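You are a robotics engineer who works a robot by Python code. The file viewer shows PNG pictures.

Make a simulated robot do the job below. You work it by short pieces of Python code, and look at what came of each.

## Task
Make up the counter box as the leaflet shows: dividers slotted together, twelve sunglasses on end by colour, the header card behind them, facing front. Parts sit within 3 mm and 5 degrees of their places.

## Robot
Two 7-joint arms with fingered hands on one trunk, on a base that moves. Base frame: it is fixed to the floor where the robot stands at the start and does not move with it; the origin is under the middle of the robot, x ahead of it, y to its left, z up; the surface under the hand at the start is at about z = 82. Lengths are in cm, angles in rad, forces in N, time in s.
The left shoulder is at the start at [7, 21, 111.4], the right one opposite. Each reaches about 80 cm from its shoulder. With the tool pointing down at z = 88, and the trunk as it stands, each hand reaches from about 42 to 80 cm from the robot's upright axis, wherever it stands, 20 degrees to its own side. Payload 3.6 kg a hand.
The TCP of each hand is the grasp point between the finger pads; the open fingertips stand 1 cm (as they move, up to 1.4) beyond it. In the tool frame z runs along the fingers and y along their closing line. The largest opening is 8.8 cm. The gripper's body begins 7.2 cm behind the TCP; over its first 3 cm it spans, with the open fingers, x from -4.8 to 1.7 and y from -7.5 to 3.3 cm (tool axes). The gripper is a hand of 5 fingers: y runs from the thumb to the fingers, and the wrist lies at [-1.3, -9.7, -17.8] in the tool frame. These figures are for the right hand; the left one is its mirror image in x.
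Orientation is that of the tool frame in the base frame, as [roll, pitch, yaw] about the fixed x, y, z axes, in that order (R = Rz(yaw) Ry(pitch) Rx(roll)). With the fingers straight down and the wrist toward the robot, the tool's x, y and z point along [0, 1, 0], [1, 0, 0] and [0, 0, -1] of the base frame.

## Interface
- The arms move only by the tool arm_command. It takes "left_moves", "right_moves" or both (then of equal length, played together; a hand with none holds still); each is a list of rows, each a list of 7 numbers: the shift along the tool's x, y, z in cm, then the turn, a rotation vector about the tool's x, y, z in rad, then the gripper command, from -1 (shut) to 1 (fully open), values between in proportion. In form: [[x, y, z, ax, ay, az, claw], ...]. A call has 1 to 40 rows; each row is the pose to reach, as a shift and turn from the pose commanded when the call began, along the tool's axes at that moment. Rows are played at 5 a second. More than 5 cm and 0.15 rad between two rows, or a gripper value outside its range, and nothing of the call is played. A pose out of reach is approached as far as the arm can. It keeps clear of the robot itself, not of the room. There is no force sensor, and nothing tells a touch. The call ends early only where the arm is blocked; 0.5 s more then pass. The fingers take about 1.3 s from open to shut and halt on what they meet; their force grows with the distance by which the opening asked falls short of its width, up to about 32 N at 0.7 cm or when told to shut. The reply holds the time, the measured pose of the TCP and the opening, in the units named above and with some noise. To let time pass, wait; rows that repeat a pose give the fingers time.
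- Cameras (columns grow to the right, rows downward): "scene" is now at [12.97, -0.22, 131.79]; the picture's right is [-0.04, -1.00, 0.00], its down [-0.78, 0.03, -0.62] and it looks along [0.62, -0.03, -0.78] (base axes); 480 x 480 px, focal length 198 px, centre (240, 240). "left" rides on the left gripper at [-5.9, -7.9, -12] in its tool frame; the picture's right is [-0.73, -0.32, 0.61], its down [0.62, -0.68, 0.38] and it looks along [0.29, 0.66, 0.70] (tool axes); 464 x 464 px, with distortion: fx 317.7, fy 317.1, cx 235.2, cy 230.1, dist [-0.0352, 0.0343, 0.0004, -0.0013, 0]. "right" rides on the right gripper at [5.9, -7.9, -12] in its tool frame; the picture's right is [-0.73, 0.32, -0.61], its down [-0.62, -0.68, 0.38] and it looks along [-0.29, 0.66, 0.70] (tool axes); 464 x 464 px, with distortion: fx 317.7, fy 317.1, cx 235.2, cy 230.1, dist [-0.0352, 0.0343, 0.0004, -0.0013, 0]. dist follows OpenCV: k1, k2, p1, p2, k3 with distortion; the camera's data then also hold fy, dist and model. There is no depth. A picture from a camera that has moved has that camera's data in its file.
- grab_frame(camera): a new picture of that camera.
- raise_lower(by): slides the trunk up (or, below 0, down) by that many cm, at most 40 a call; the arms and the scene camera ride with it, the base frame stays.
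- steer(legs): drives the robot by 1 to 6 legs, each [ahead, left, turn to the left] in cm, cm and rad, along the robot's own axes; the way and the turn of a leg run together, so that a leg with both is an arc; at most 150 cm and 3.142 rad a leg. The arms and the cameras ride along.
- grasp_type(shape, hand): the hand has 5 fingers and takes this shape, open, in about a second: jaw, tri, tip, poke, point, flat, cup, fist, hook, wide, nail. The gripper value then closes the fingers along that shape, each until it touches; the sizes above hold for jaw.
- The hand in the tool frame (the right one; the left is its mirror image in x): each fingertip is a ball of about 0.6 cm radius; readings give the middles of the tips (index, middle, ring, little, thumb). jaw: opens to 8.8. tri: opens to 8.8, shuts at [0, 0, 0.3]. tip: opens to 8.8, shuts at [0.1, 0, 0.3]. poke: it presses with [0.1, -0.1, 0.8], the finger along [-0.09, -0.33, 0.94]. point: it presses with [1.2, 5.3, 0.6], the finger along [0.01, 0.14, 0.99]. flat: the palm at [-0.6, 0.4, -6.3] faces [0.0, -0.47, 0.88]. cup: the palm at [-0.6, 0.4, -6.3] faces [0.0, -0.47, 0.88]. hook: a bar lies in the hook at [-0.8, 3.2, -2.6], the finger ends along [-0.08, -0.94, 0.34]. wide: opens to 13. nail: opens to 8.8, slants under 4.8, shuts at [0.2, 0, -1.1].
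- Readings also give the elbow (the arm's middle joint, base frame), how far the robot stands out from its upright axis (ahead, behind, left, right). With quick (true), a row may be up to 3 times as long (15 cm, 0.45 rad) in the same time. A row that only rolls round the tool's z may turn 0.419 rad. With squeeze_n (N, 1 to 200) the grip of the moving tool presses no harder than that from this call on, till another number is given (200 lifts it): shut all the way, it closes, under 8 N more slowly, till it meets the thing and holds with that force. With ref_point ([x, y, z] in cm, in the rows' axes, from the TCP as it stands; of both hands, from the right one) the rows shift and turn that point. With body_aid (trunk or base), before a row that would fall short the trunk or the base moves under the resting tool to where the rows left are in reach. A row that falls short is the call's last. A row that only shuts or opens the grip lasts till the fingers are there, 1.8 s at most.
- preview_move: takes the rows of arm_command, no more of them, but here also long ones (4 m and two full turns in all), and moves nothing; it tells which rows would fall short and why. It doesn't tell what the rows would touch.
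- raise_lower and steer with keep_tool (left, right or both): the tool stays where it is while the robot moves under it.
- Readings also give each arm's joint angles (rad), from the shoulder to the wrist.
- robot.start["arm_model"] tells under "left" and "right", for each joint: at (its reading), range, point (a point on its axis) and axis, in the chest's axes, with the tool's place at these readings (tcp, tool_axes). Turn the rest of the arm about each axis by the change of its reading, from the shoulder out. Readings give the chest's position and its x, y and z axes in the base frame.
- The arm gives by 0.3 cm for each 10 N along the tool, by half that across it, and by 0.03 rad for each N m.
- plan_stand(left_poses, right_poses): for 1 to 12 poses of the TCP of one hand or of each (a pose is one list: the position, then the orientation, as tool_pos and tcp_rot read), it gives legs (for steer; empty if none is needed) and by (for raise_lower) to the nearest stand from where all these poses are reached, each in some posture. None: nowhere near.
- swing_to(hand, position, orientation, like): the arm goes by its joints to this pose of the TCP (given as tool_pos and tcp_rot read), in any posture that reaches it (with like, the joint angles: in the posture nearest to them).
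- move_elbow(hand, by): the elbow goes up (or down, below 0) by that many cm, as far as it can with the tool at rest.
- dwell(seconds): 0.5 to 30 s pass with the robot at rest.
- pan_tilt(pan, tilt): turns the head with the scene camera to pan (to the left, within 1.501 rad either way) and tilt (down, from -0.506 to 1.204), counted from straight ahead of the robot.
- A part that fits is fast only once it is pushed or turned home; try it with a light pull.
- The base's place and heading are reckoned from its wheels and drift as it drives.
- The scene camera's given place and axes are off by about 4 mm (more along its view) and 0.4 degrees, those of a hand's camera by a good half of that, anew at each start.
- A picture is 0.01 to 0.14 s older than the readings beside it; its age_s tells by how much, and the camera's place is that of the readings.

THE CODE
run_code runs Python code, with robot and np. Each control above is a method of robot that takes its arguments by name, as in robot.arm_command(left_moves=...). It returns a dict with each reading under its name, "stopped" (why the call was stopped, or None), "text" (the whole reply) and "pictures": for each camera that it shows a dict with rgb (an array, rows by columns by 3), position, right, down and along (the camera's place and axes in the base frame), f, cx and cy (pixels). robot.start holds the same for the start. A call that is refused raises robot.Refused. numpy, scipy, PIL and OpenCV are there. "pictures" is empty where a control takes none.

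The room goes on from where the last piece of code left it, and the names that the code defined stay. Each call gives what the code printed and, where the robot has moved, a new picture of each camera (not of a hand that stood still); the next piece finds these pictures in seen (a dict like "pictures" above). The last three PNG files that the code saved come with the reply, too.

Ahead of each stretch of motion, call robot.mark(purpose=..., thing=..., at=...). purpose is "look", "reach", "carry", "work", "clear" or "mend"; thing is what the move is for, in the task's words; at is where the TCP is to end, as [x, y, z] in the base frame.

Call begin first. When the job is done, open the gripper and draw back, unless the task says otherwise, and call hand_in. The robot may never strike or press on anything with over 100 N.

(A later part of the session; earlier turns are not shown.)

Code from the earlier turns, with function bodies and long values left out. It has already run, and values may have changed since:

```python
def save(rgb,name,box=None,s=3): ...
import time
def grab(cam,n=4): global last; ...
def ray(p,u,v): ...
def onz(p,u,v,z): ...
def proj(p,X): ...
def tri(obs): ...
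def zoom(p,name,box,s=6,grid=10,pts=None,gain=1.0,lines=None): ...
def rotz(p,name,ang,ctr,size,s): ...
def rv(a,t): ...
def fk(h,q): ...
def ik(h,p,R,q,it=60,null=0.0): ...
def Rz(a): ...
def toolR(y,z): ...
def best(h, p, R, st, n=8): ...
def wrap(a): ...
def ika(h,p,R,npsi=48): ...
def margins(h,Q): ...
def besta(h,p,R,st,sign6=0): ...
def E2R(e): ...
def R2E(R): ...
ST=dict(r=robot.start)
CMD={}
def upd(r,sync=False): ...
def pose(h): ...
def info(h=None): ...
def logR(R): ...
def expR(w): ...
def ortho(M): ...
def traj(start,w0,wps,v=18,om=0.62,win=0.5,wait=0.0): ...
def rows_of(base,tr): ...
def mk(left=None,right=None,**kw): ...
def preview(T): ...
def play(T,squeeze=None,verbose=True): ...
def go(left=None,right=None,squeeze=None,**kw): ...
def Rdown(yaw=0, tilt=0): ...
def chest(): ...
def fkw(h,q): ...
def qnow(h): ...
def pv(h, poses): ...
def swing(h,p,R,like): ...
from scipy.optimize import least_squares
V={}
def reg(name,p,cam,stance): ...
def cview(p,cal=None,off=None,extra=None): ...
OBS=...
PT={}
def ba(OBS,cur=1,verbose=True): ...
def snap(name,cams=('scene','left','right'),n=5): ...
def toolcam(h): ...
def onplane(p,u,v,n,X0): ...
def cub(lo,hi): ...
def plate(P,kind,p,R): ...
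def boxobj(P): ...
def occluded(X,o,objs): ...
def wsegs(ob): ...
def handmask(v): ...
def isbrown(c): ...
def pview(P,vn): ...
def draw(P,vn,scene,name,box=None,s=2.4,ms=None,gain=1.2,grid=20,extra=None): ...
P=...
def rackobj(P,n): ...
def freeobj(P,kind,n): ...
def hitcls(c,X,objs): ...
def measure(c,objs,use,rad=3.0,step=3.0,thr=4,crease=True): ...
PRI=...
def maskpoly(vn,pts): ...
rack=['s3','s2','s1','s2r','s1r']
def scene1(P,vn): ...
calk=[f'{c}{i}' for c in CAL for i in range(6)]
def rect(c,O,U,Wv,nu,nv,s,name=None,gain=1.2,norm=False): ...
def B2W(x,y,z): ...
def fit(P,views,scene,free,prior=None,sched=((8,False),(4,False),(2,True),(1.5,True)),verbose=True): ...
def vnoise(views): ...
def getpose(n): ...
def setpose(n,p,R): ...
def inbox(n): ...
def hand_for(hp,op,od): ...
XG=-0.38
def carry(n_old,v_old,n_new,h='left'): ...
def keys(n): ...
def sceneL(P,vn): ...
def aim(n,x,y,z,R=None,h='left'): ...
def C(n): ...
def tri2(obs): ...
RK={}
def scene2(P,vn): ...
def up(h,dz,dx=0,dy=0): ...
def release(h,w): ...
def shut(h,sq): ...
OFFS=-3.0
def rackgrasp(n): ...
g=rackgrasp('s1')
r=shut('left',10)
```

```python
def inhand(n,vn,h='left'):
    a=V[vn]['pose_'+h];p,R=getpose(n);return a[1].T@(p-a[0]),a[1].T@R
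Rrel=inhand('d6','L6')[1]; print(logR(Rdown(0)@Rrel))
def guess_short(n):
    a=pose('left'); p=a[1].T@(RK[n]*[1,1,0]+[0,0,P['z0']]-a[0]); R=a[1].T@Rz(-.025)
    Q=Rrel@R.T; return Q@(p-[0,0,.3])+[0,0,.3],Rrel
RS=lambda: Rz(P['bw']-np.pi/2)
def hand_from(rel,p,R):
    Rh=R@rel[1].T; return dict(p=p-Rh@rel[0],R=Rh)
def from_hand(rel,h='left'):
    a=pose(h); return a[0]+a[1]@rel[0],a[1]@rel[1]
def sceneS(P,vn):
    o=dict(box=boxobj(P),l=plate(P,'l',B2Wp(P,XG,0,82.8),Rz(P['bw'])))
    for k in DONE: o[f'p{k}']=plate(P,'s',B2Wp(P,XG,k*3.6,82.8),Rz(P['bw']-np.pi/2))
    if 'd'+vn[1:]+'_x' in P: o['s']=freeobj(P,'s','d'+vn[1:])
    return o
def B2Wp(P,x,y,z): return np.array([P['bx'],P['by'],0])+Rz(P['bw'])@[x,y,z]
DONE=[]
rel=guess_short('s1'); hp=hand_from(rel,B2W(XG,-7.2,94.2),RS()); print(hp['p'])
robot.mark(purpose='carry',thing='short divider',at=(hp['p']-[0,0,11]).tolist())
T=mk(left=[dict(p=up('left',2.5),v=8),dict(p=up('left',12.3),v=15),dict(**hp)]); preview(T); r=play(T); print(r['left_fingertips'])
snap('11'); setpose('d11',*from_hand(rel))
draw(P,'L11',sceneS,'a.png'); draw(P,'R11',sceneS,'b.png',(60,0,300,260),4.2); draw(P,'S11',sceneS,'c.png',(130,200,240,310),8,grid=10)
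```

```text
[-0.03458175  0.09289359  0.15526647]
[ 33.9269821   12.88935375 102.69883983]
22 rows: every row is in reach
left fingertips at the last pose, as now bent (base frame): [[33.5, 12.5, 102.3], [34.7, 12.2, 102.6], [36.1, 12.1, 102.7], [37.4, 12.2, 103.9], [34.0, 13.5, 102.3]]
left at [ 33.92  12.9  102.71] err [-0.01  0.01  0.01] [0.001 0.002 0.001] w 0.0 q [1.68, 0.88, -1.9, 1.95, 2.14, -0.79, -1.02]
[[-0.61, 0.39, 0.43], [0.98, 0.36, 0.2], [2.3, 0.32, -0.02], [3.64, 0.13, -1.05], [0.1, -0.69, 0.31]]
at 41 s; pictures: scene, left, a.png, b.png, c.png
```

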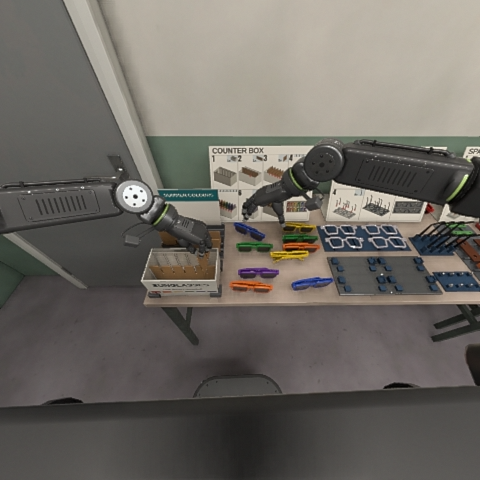

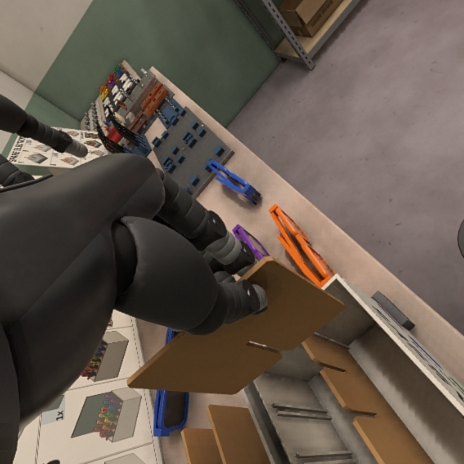

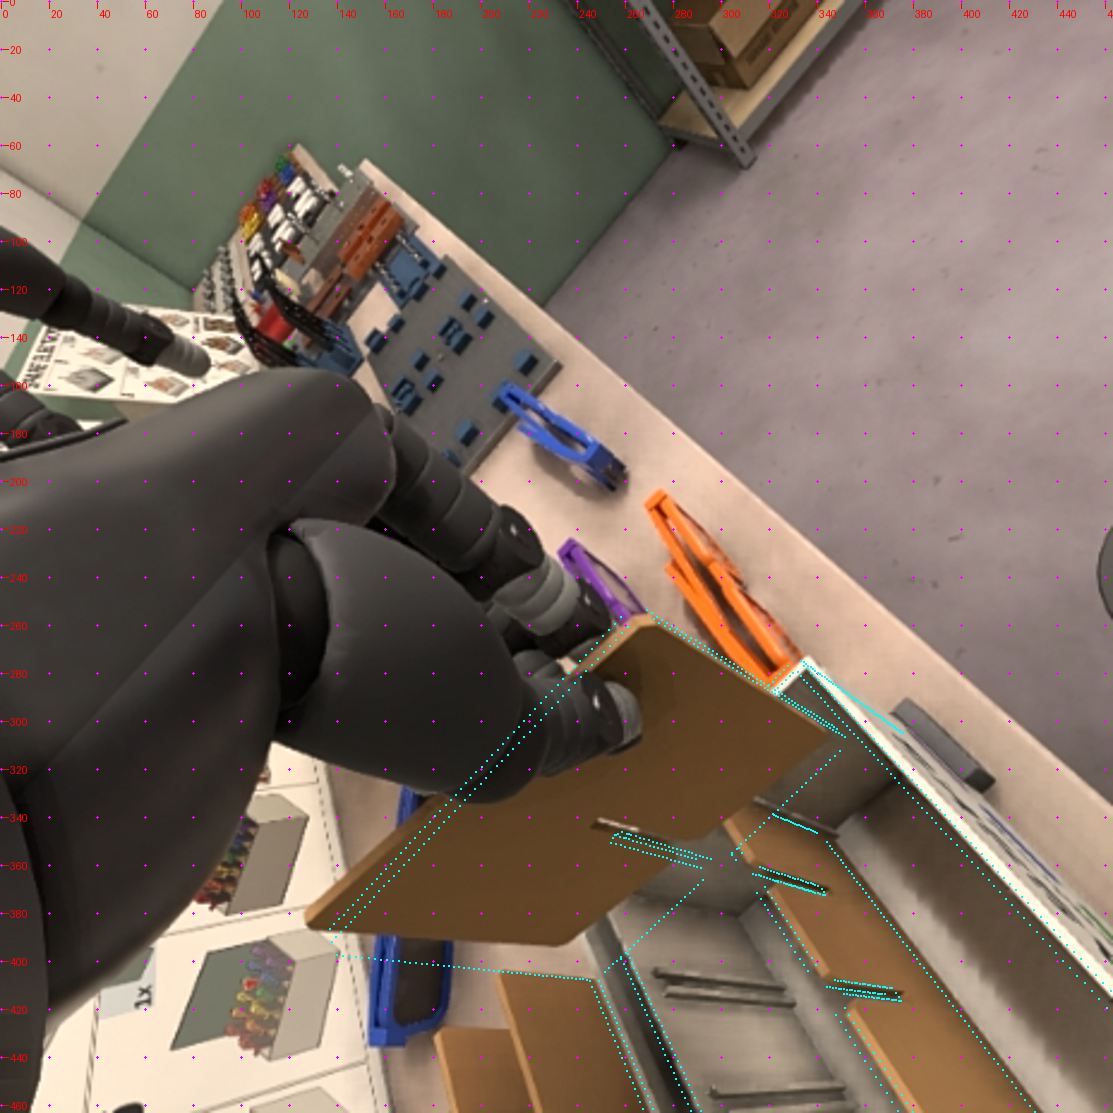

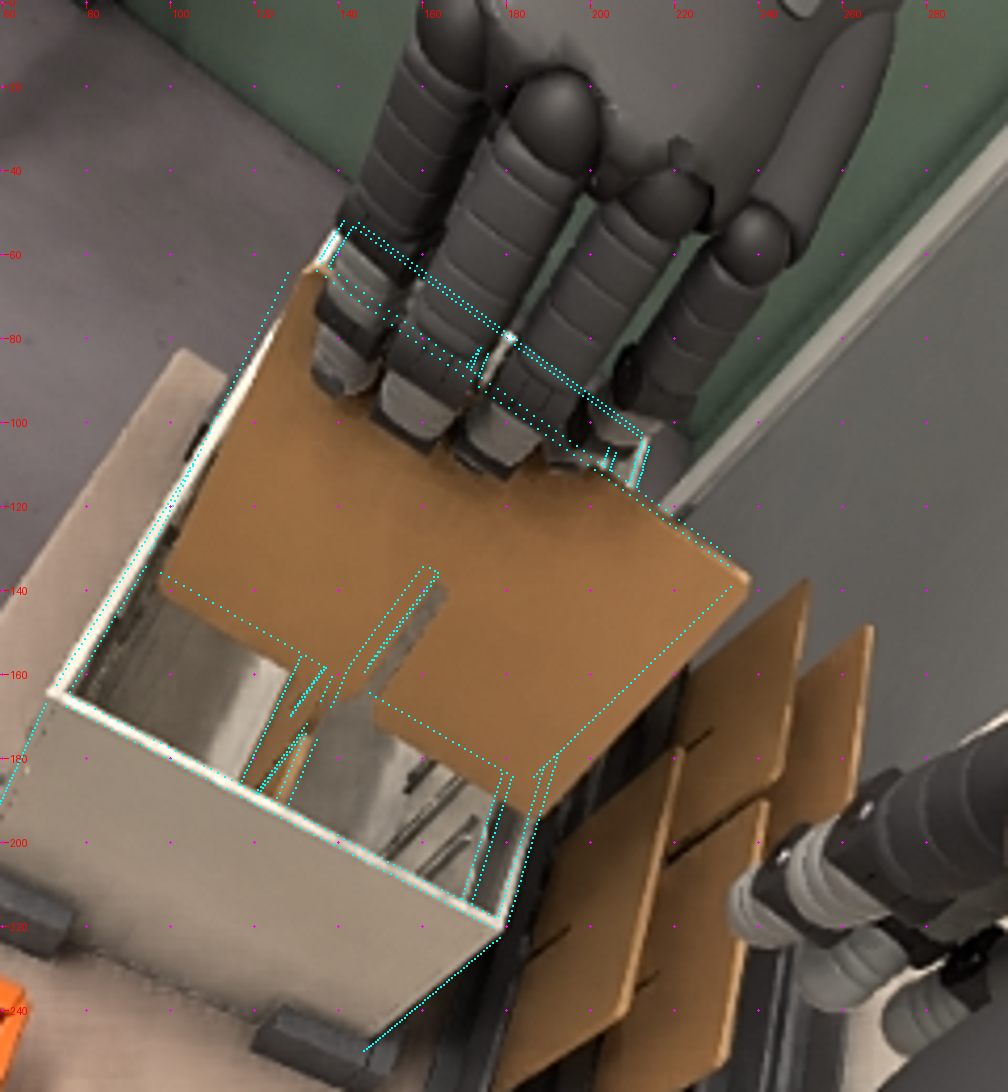

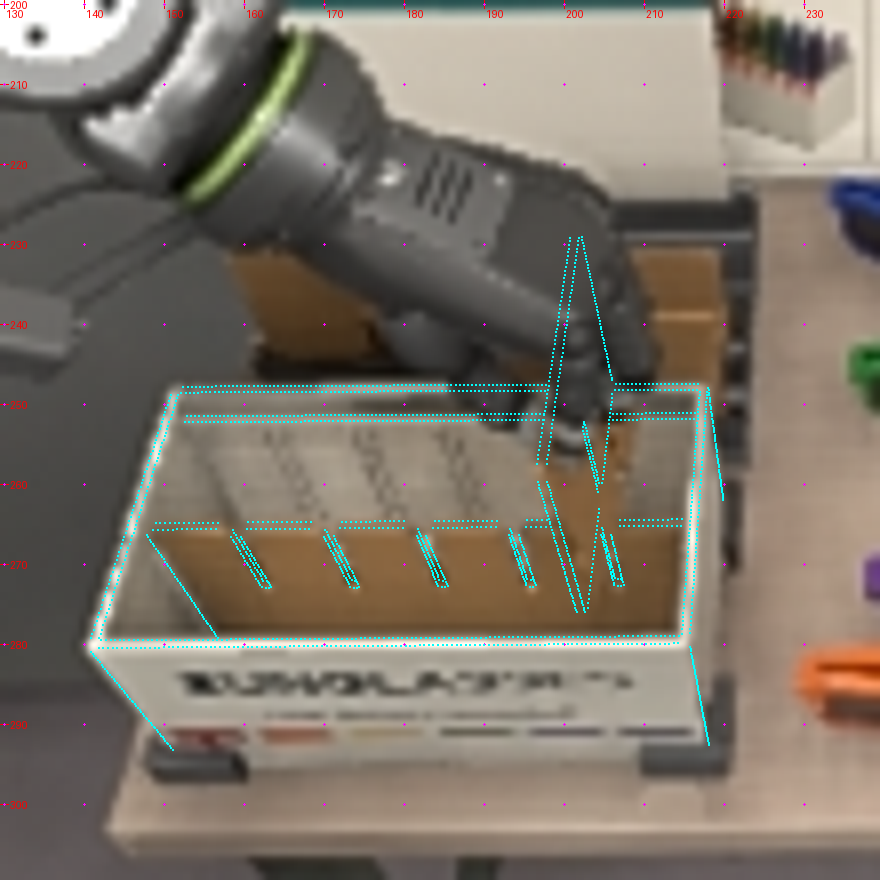

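```python
def initpts(n,obs):
    p0,R0=getpose(n); Cs={v:C(v) for v,_,_ in obs}
    def res(x): return np.concatenate([proj(Cs[v],p0+x[:3]+expR(x[3:])@R0@np.array(m,float))-uv for v,m,uv in obs]+[x*[.3,.3,.3,2,2,2]])
    s=least_squares(res,np.zeros(6),loss='soft_l1'); setpose(n,p0+s.x[:3],expR(s.x[3:])@R0); print('init res',np.abs(s.fun[:-6]).max().round(1))
a,H=5.08,9.3
initpts('d11',[('L11',(-.15,-a,0.07),(345,306)),('L11',(-.15,a,0.07),(233,393)),('L11',(0,a,H),(127,383)),('L11',(0,-a,H),(269,256)),('L11',(-.15,0,4.68),(248,342)),
('R11',(.15,-a,.07),(97,139)),('R11',(.15,a,.07),(187,194)),('R11',(0,a,H),(238,137)),('R11',(0,-a,H),(133,63)),('R11',(.15,0,4.68),(163,138))])
print(inbox('d11')[0].round(2),logR(inbox('d11')[1]@Rz(np.pi/2)).round(3))
def sceneAll(P,vn):
    k=vn[1:]
    if k in('6','7','8','9'): return sceneL(P,vn)
    if k.isdigit() and int(k)<6:
        o=dict(box=boxobj(P),l=rackobj(P,'l'))
        for n in rack: o[n]=rackobj(P,n)
        o['rails']=dict(p=np.array([P['s1_x'],P['l_y']+.3,0]),R=Rz(-.027),segs=np.zeros((0,2,3)),cubs=[cub([-1,-12,82],[14.5,12,84.9])],cls='')
        return o
    return sceneS(P,vn)
_boxobj=boxobj
def boxobj(P):
    o=_boxobj(P); o['segs']=o['segs'][:-2]; return o
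views={vn:['box','l'] for vn in ['S0','L0','S1','L1','R2','L3','L6','R6','L7','R7','L8','R8','L9','R9','L10','R10']}
views.update(L11=['box','l','s'],R11=['box','l','s'],S11=['box','l'])
maskpoly('R11',[(150,0),(280,0),(225,100),(200,114),(175,115),(130,95)])
PRI.update(sL=(10.3,.2),sH=(9.36,.1),sS=(4.68,.1))
free=calk+['st0_0','st0_1','st0_2','lL','lH','lS','pitch','bA','bB','bz','bx','by','bw','z0','sL','sH','sS']+['l_'+k for k in 'xywl']+sum([keys(f'd{k}') for k in(6,7,8,9,11)],[])
t=time.time();fit(P,views,sceneAll,free,PRI,sched=((5,False),(3,False),(2,False),(1.5,True),(1.5,True)));print(time.time()-t)
vnoise(views)
print(inbox('d11')[0].round(2),logR(inbox('d11')[1]@Rz(np.pi/2)).round(3),inbox('d9')[0],inbox('d8')[0])
draw(P,'L11',sceneS,'a.png',(110,230,464,464),3.3); draw(P,'R11',sceneS,'b.png',(60,0,300,260),4.2)
```

```text
init res 2.9
[-5.000e-02 -8.090e+00  9.441e+01] [-0.077 -0.042 -0.074]
{'S0': (99, 0.12), 'L0': (109, 0.11), 'S1': (99, 0.22), 'L1': (145, 0.14), 'R2': (321, 0.08), 'L3': (261, 0.1), 'L6': (497, 0.12), 'R6': (438, 0.07), 'L7': (473, 0.11), 'R7': (477, 0.08), 'L8': (478, 0.15), 'R8': (408, 0.09), 'L9': (563, 0.14), 'R9': (315, 0.1), 'L10': (71, 0.06), 'R10': (443, 0.09), 'L11': (393, 0.14), 'R11': (319, 0.1), 'S11': (72, 0.19)}
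scene0=0.117(0.234) scene1=0.472(0.226) scene2=0.225(0.185) scene3=-0.000(0.004) scene4=0.002(0.004) scene5=-0.008(0.004) left0=-0.258(0.065) left1=0.197(0.050) left2=-0.073(0.064) left3=0.002(0.002) left4=0.006(0.001) left5=0.001(0.001) right0=0.276(0.084) right1=-0.098(0.066) right2=-0.137(0.105) right3=-0.007(0.002) right4=-0.000(0.001) right5=0.001(0.002) st0_0=-0.016(0.115) st0_1=0.206(0.145) st0_2=-0.004(0.003) lL=21.169(0.052) lH=9.369(0.031) lS=4.674(0.029) pitch=3.595(0.009) bA=11.807(0.025) bB=21.901(0.049) bz=92.806(0.048) bx=37.498(0.047) by=20.220(0.048) bw=-0.026(0.002) z0=82.733(0.070) sL=10.372(0.038) sH=9.378(0.034) sS=4.715(0.076) l_x=58.045(0.081) l_y=19.991(0.069) l_w=-0.025(0.002) l_l=0.002(0.006) d6_x=36.167(0.049) d6_y=19.861(0.049) d6_z=94.538(0.050) d6_a=-0.034(0.002) d6_b=0.089(0.002) d6_c=0.134(0.002) d7_x=37.053(0.049) d7_y=20.264(0.050) d7_z=93.468(0.051) d7_a=0.004(0.002) d7_b=-0.013(0.002) d7_c=-0.032(0.002) d8_x=37.148(0.050) d8_y=20.254(0.051) d8_z=89.819(0.051) d8_a=0.000(0.002) d8_b=-0.009(0.002) d8_c=-0.022(0.002) d9_x=37.176(0.051) d9_y=20.223(0.050) d9_z=82.863(0.042) d9_a=0.001(0.002) d9_b=-0.011(0.002) d9_c=-0.025(0.002) d11_x=37.420(0.050) d11_y=12.008(0.049) d11_z=94.500(0.053) d11_a=-0.031(0.003) d11_b=-0.086(0.004) d11_c=-1.669(0.004)
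8.644983768463135
S0 [-0.0071  0.0071 -0.0026 -0.0003 -0.0008 -0.0003]
L0 [-0.0057 -0.0133 -0.0064  0.0009  0.0002 -0.0004]
S1 [ 0.0057  0.0059 -0.0002 -0.0002  0.0005 -0.0002]
L1 [ 0.034   0.0066 -0.0126 -0.0002  0.0038  0.0008]
R2 [-0.0137 -0.0054  0.0039  0.0004 -0.0011 -0.    ]
L3 [-0.0413 -0.005   0.0424  0.001  -0.0012  0.0004]
L6 [ 0.0357 -0.0391 -0.0511  0.0007  0.0009 -0.0009]
R6 [-0.0032 -0.0058 -0.0086 -0.0004 -0.0006  0.0006]
L7 [ 0.0047 -0.0318 -0.0167  0.0006  0.0002 -0.0004]
R7 [-0.0058 -0.0092 -0.0106 -0.0003 -0.0001  0.0004]
L8 [-0.0341  0.0465  0.0013 -0.0013 -0.0011  0.001 ]
R8 [-0.0051 -0.0286  0.0107  0.0004  0.0001  0.001 ]
L9 [-0.034   0.0124  0.0335  0.0006 -0.0004  0.0006]
R9 [ 0.0074  0.017  -0.0078 -0.0007  0.0004 -0.0004]
L10 [ 0.0174  0.0284 -0.0178 -0.0004  0.0004  0.0003]
R10 [ 0.0212  0.0149  0.0073 -0.0006  0.0004 -0.0007]
L11 [ 0.0102  0.0055  0.0236 -0.0015 -0.0015 -0.0012]
R11 [ 0.0135  0.0121 -0.002  -0.0006  0.0008 -0.0005]
S11 [ 0.0032 -0.0056  0.0063  0.0005  0.0005 -0.    ]
[ 0.13 -8.21 94.5 ] [-0.073 -0.036 -0.074] [-3.22116920e-01 -5.01462990e-03  8.28631797e+01] [-3.50932035e-01  2.50089395e-02  8.98190118e+01]
at 41 s; pictures: a.png, b.png
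```

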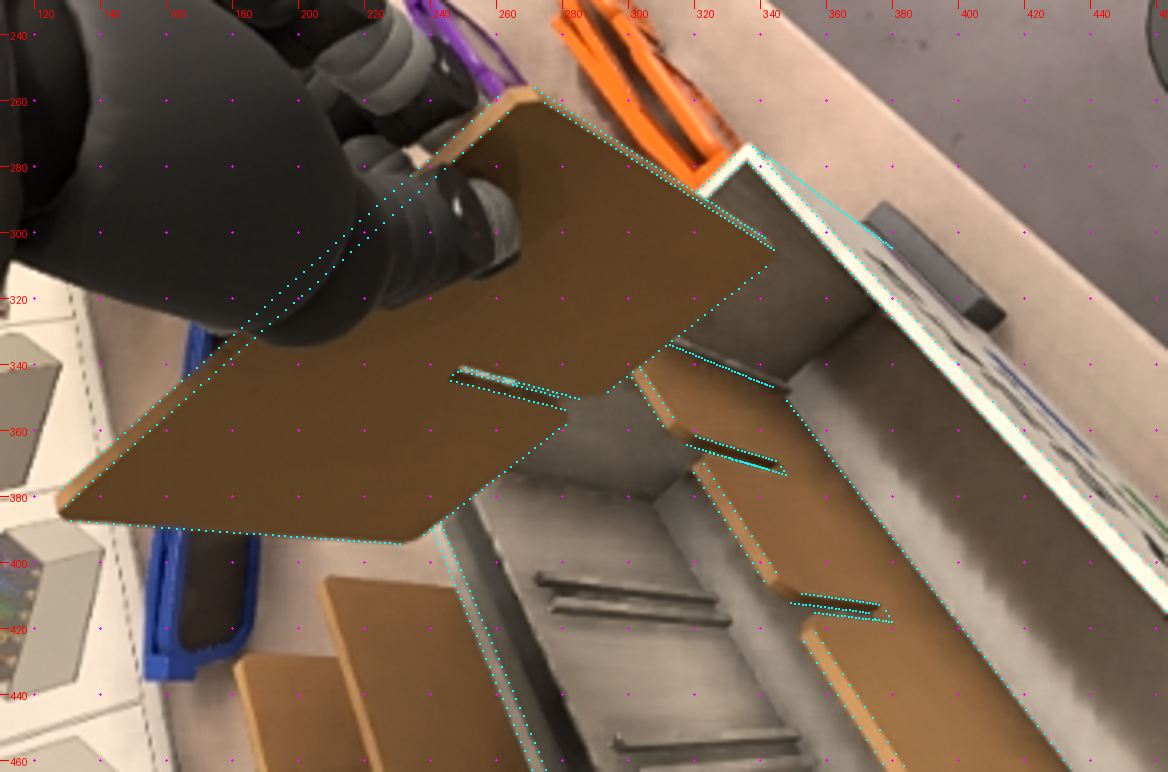

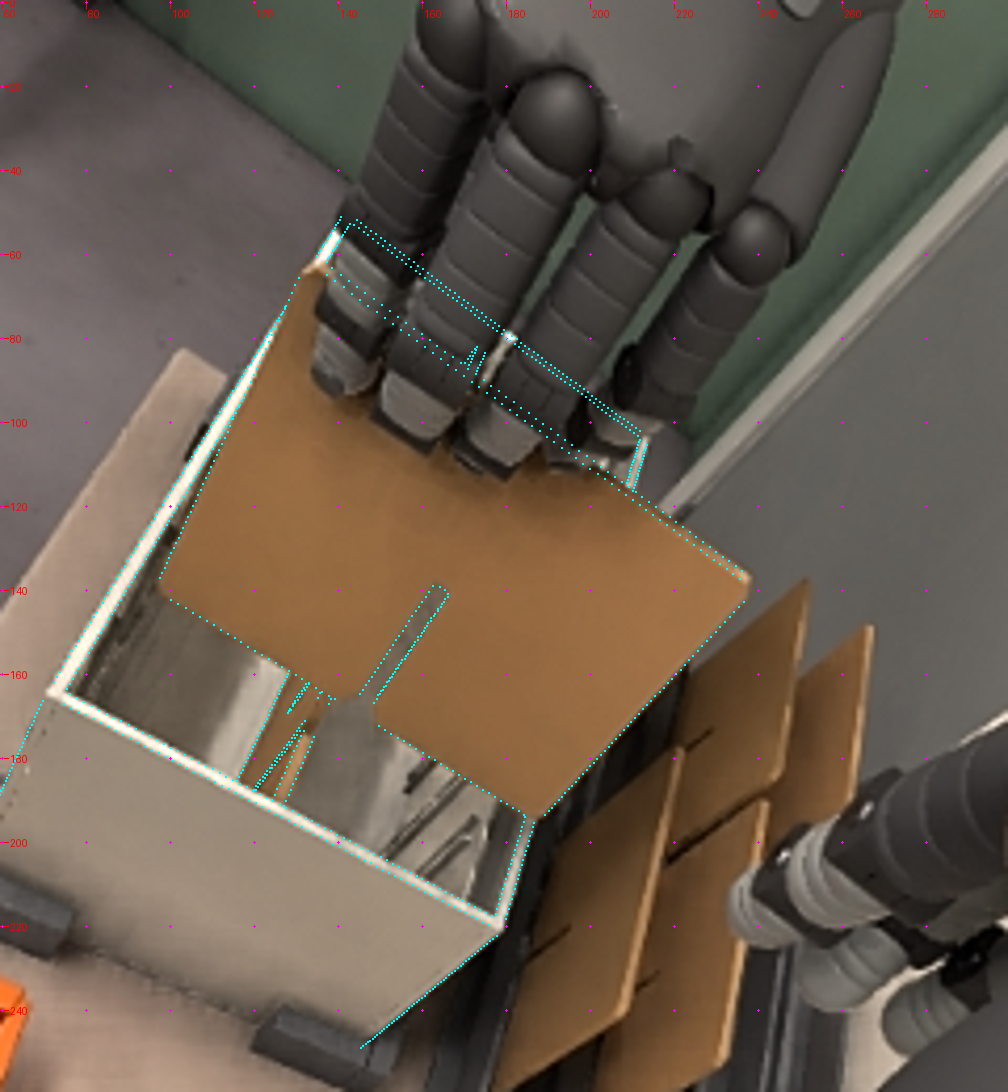

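```python
def rep(n,tag=''):
    p,R=inbox(n); print(tag,n,np.round(p,2).tolist(),logR(R@Rz(np.pi/2)).round(3))
def meas_short(k,prev=None,rel=None,sched=((6,False),(3,False),(2,False),(1.5,True),(1.5,True)),show=True):
    k=str(k); snap(k,('left','right'),4)
    if rel is not None: setpose('d'+k,*from_hand(rel))
    else: carry(f'd{prev}',f'L{prev}','d'+k)
    rep('d'+k,'pred')
    fit(P,{v+k:['box','l','s'] for v in 'LR'},sceneS,keys('d'+k),sched=sched,verbose=False); rep('d'+k,'meas')
    if show: draw(P,'L'+k,sceneS,'a.png',(110,200,464,464),3.2); draw(P,'R'+k,sceneS,'b.png',(60,0,300,260),4)
hp=hand_for(pose('left'),getpose('d11'),(B2W(XG,-7.2,93.15),RS()))
go(left=[dict(p=hp[0],R=hp[1],v=4,om=.25)],win=.3)
meas_short(12,11)
```

```text
left at [ 33.61  13.2  101.55] err [-0.07  0.14  0.04] [ 0.001 -0.004 -0.005] w 0.0 q [1.71, 0.85, -1.96, 1.96, 2.06, -0.77, -0.87]
pred d12 [-0.42, -7.07, 93.21] [ 0.001 -0.004 -0.005]
meas d12 [-0.43, -7.26, 93.2] [-0.002  0.001 -0.021]
at 42 s; pictures: scene, left, a.png, b.png
```

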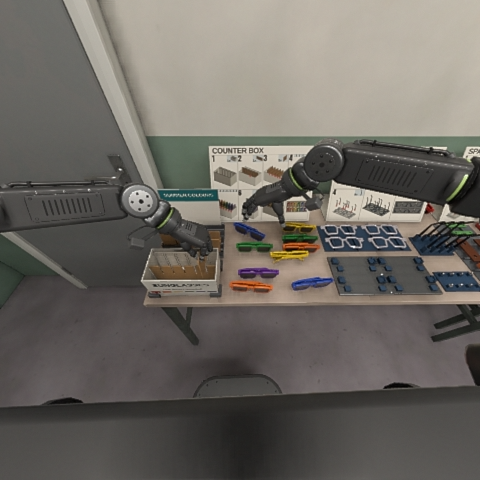

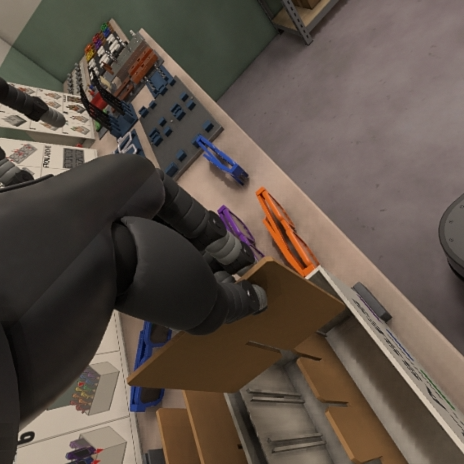

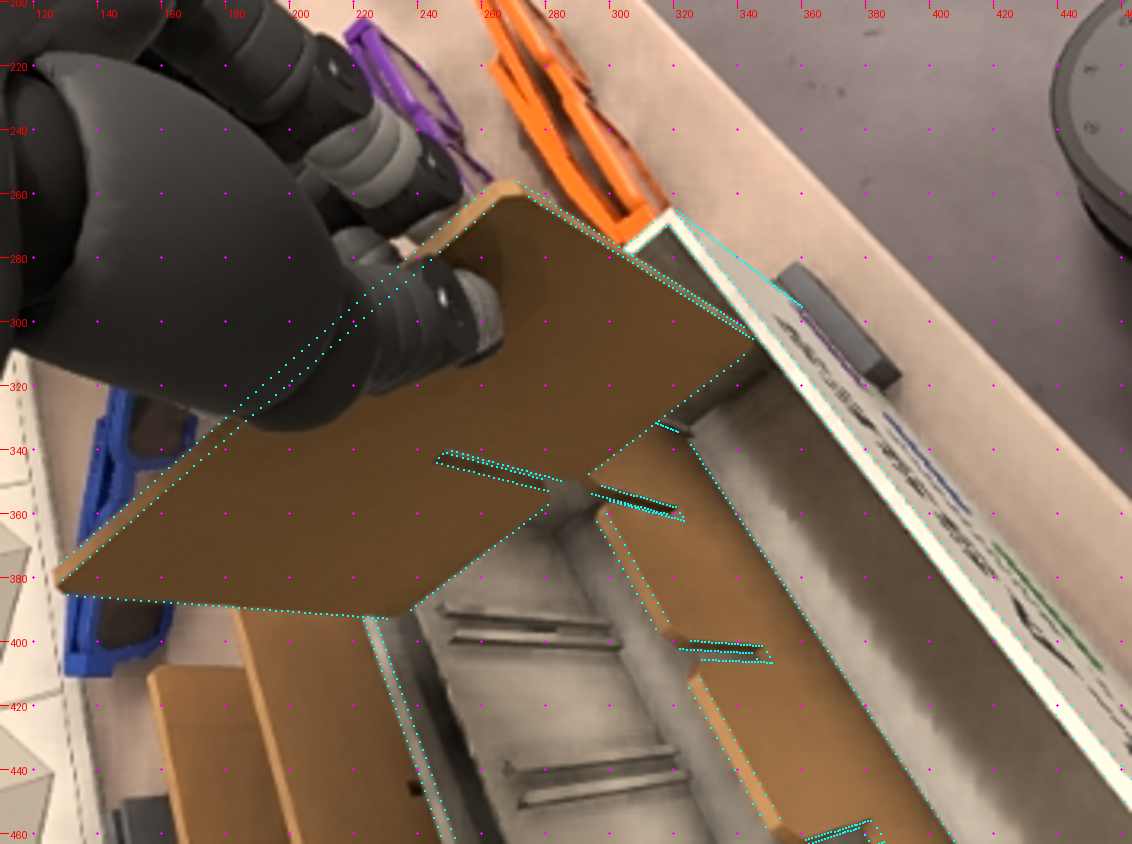

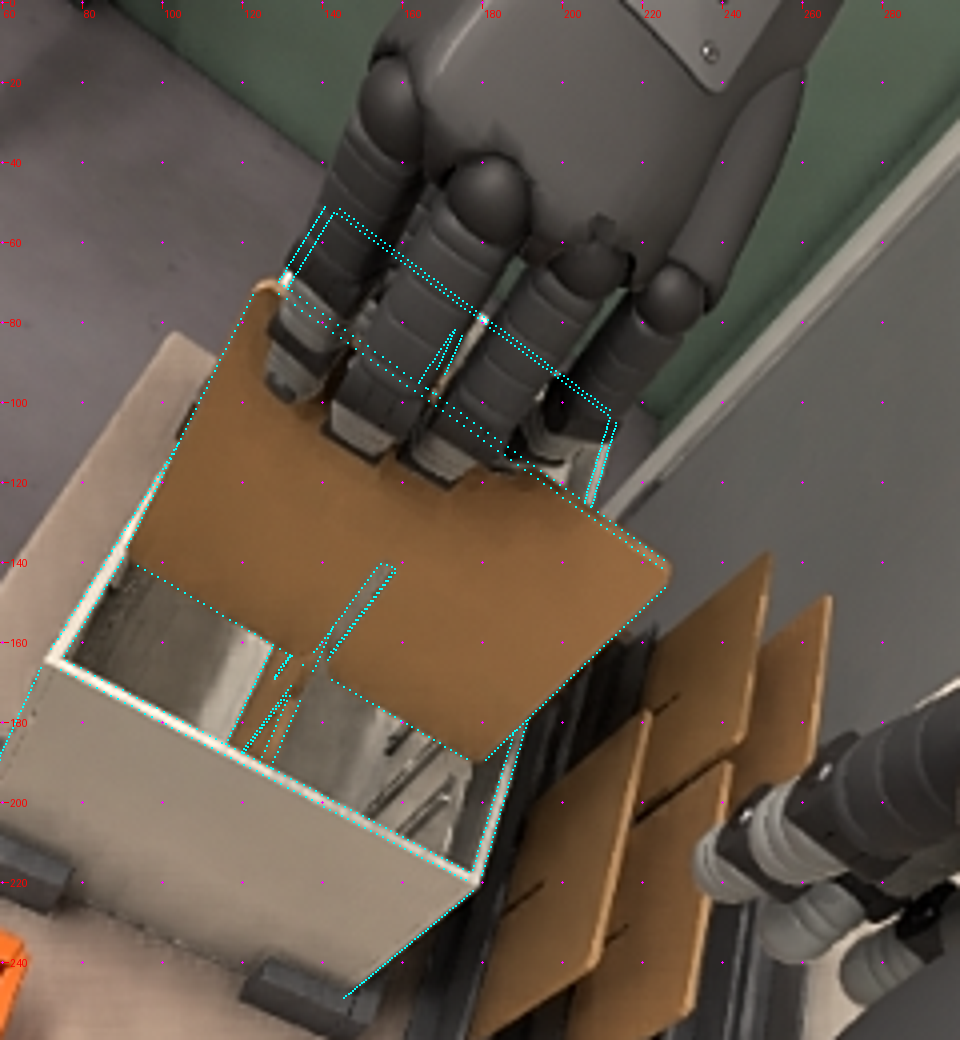

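```python
go(left=[dict(**aim('d12',XG+.02,-7.2,92.95,RS()),v=2,om=.1),dict(**aim('d12',XG+.02,-7.2,89.5,RS()),v=3.5)],win=.3); print(ST['r']['left_fingertips'])
meas_short(13,12)
```

```text
left at [33.7  13.12 97.96] err [-0.04  0.08  0.15] [-0.003  0.002  0.003] w 0.0 q [1.63, 0.83, -1.98, 1.93, 2.0, -0.7, -0.87]
[[-0.61, 0.39, 0.43], [0.88, 0.44, 0.21], [2.36, 0.44, 0.0], [3.64, 0.13, -1.05], [0.1, -0.69, 0.31]]
pred d13 [-0.38, -7.26, 89.59] [-0.004  0.006  0.007]
meas d13 [-0.42, -7.23, 89.49] [ 0.007  0.012 -0.002]
at 44 s; pictures: scene, left, a.png, b.png
```

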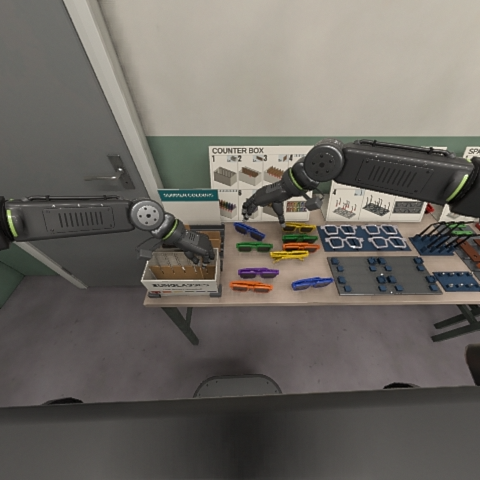

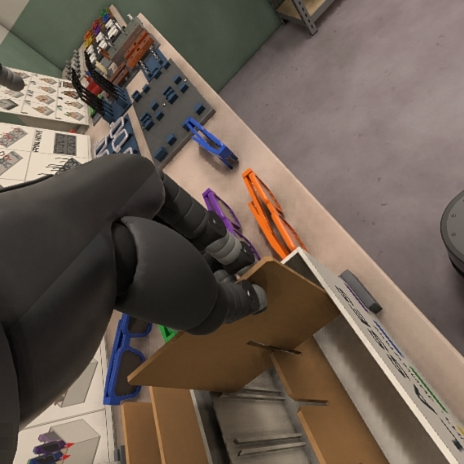

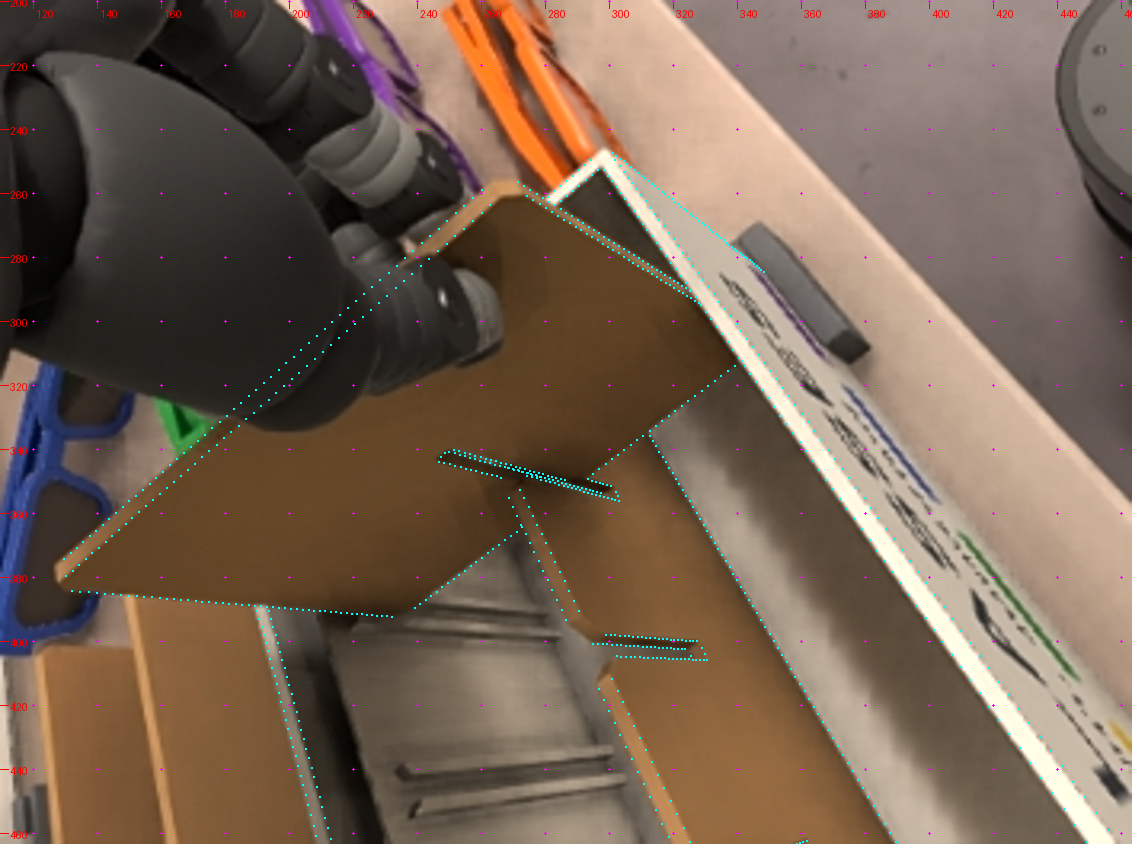

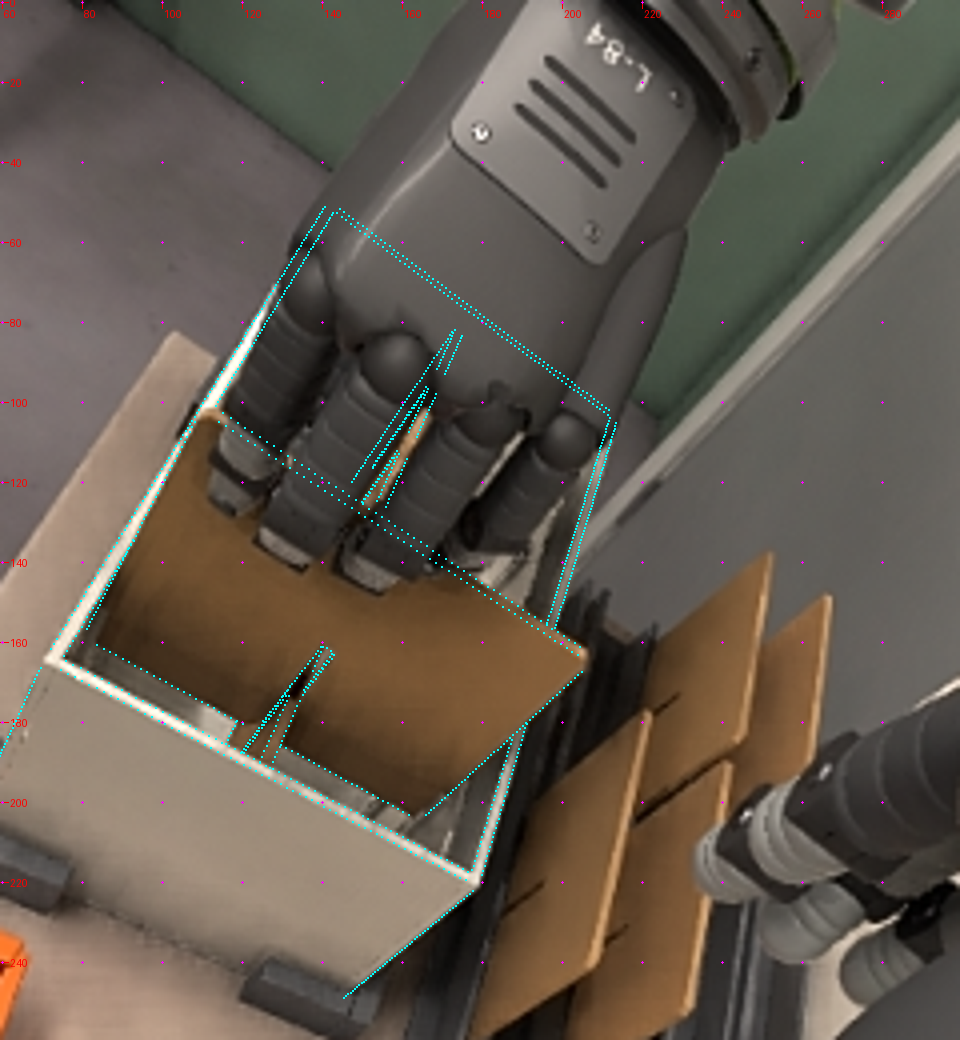

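```python
go(left=[dict(**aim('d13',XG-.02,-7.2,84.1,RS()),v=6)],win=.4); print(ST['r']['left_fingertips'])
robot.mark(purpose='clear',thing='short divider',at=up('left',4).tolist())
release('left',1.5)
snap('14',('left','right'),4); setpose('d14',B2W(XG,-7.2,82.86),RS())
fit(P,{v+'14':['box','l','s'] for v in 'LR'},sceneS,keys('d14'),sched=((4,False),(2,True),(1.5,True)),verbose=False); rep('d14','meas')
draw(P,'L14',sceneS,'a.png',(110,200,464,464),3.2); draw(P,'R14',sceneS,'b.png',(60,0,300,260),4)
```

```text
left at [33.74 13.03 92.29] err [ 0.07 -0.1  -0.09] [-0.003  0.003 -0.002] w 0.0 q [1.49, 0.8, -2.0, 1.85, 1.95, -0.61, -0.95]
[[-0.61, 0.39, 0.43], [0.88, 0.44, 0.21], [2.37, 0.33, -0.04], [3.64, 0.13, -1.05], [0.1, -0.69, 0.31]]
left at [33.65 13.04 92.21] err [-0.02 -0.09 -0.17] [-0.002  0.003 -0.002] w 1.48 q [1.49, 0.8, -2.0, 1.85, 1.95, -0.61, -0.95]
meas d14 [-0.4, -6.84, 82.62] [ 0.045 -0.011  0.005]
at 48 s; pictures: scene, left, a.png, b.png
```

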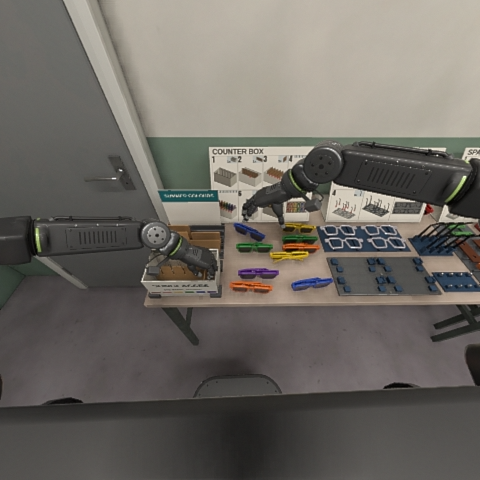

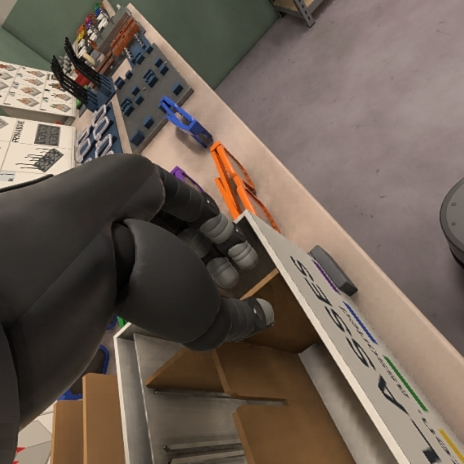

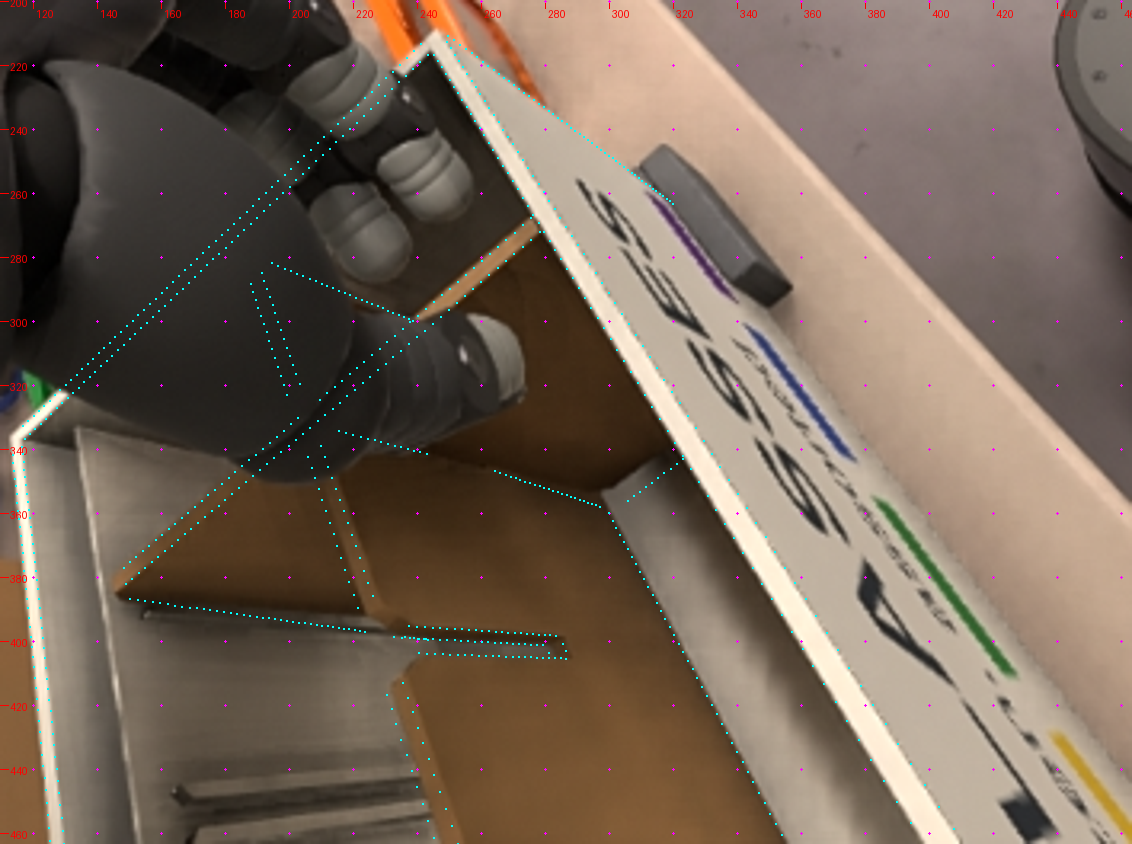

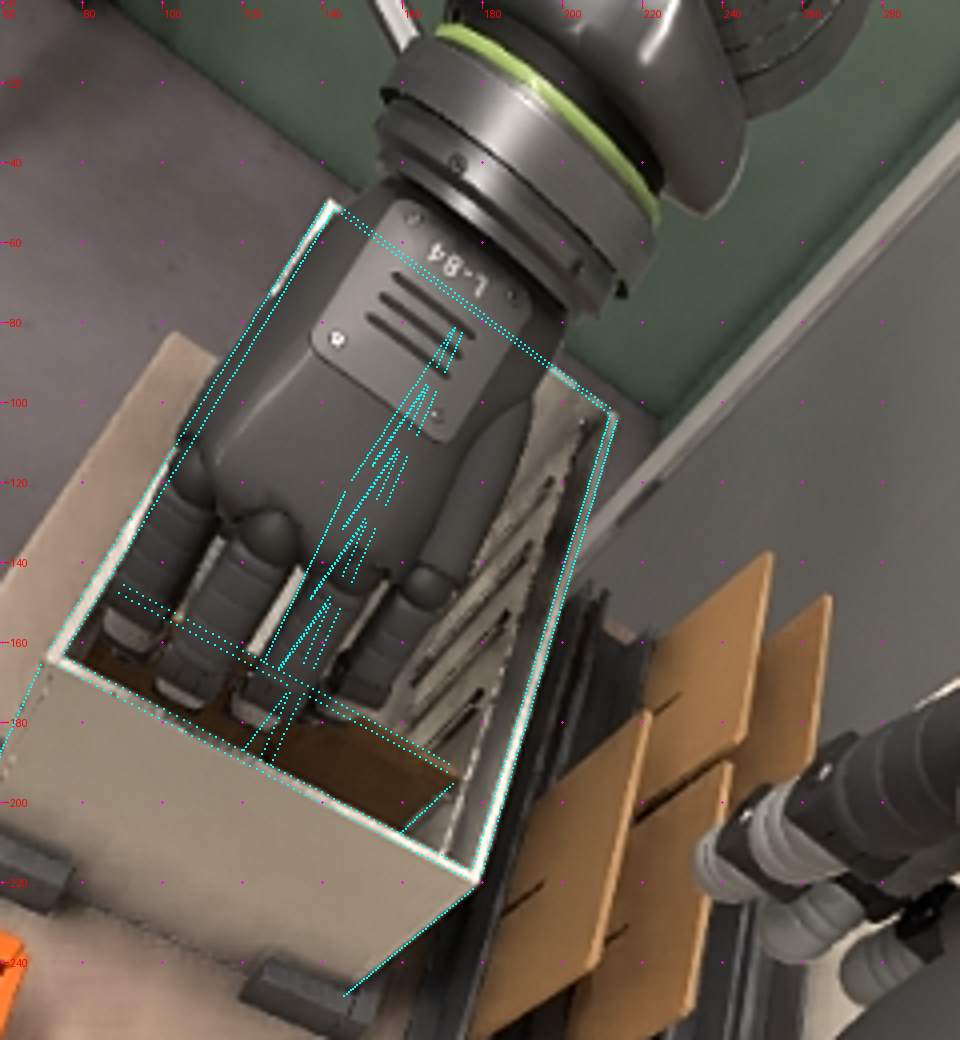

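```python
DONE=[-2]
for n in rack:
    RK[n]=(tri2(OBS[n+'TL'])[0]+tri2(OBS[n+'TR'])[0])/2; P[n+'_x'],P[n+'_y']=RK[n][:2]; print(n,RK[n].round(2))
print(inhand('d12','L12')[0]); Rrel=inhand('d12','L12')[1]
OFFS=-3.25
def rackgrasp(n): return RK[n]*[1,1,0]+Rz(-.025)@[0.08,OFFS,0]+[0,0,91.25]
def fetch_short(n,k,tag,right=None):
    g=rackgrasp(n)
    robot.mark(purpose='reach',thing='short divider',at=g.tolist())
    go(left=[dict(p=up('left',4),v=10),dict(p=g+[0,0,5],R=Rdown(-.025),v=16),dict(p=g,v=7)],right=right,win=.4)
    snap(f'{tag}g',('right',),3)
    r=shut('left',10); print(r['left_fingertips'])
    rel=guess_short(n); hp=hand_from(rel,B2W(XG,3.6*k,93.9),RS())
    robot.mark(purpose='carry',thing='short divider',at=(hp['p']-[0,0,10]).tolist())
    r=go(left=[dict(p=up('left',2.5),v=8),dict(p=up('left',12),v=15),dict(**hp)]); print(r['left_fingertips'])
    meas_short(tag,rel=rel,sched=((12,False),(8,False),(5,False),(3,False),(2,False),(1.5,True),(1.5,True)))
fetch_short('s2',-1,15)
draw(P,'R15g',sceneS,'c.png',(60,20,260,240),5)
```

```text
s3 [54.8  25.56 92.1 ]
s2 [51.39 25.62 92.03]
s1 [47.86 25.77 91.93]
s2r [51.08 14.08 91.93]
s1r [47.51 14.12 91.9 ]
[ 3.28597899 -0.2911743   8.34705333]
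left at [51.46 22.29 91.28] err [ 0.07 -0.07  0.03] [0.    0.001 0.   ] w 1.48 q [1.48, 0.7, -1.95, 1.58, 0.79, -0.82, 1.29]
left at [51.43 22.25 91.3 ] err [ 0.04 -0.11  0.05] [ 0.     0.001 -0.002] w 0.0 q [1.48, 0.7, -1.95, 1.58, 0.79, -0.82, 1.29]
[[-0.5, 0.57, 0.31], [1.02, 0.62, 0.38], [2.45, 0.62, 0.07], [3.52, 0.22, -0.99], [0.08, -0.47, 0.33]]
left at [ 33.62  16.63 102.56] err [-0.04  0.03  0.09] [-0.002  0.005 -0.003] w 0.0 q [1.62, 0.98, -1.79, 1.98, 2.03, -0.91, -0.88]
[[-0.38, 0.65, 0.33], [0.91, 0.51, 0.33], [2.36, 0.4, 0.09], [3.57, 0.19, -1.07], [0.07, -0.46, 0.32]]
pred d15 [-0.46, -3.6, 93.98] [-0.002  0.005 -0.003]
meas d15 [-0.44, -3.92, 93.88] [-0.022  0.019  0.057]
at 59 s; pictures: scene, left, a.png, b.png, c.png
```

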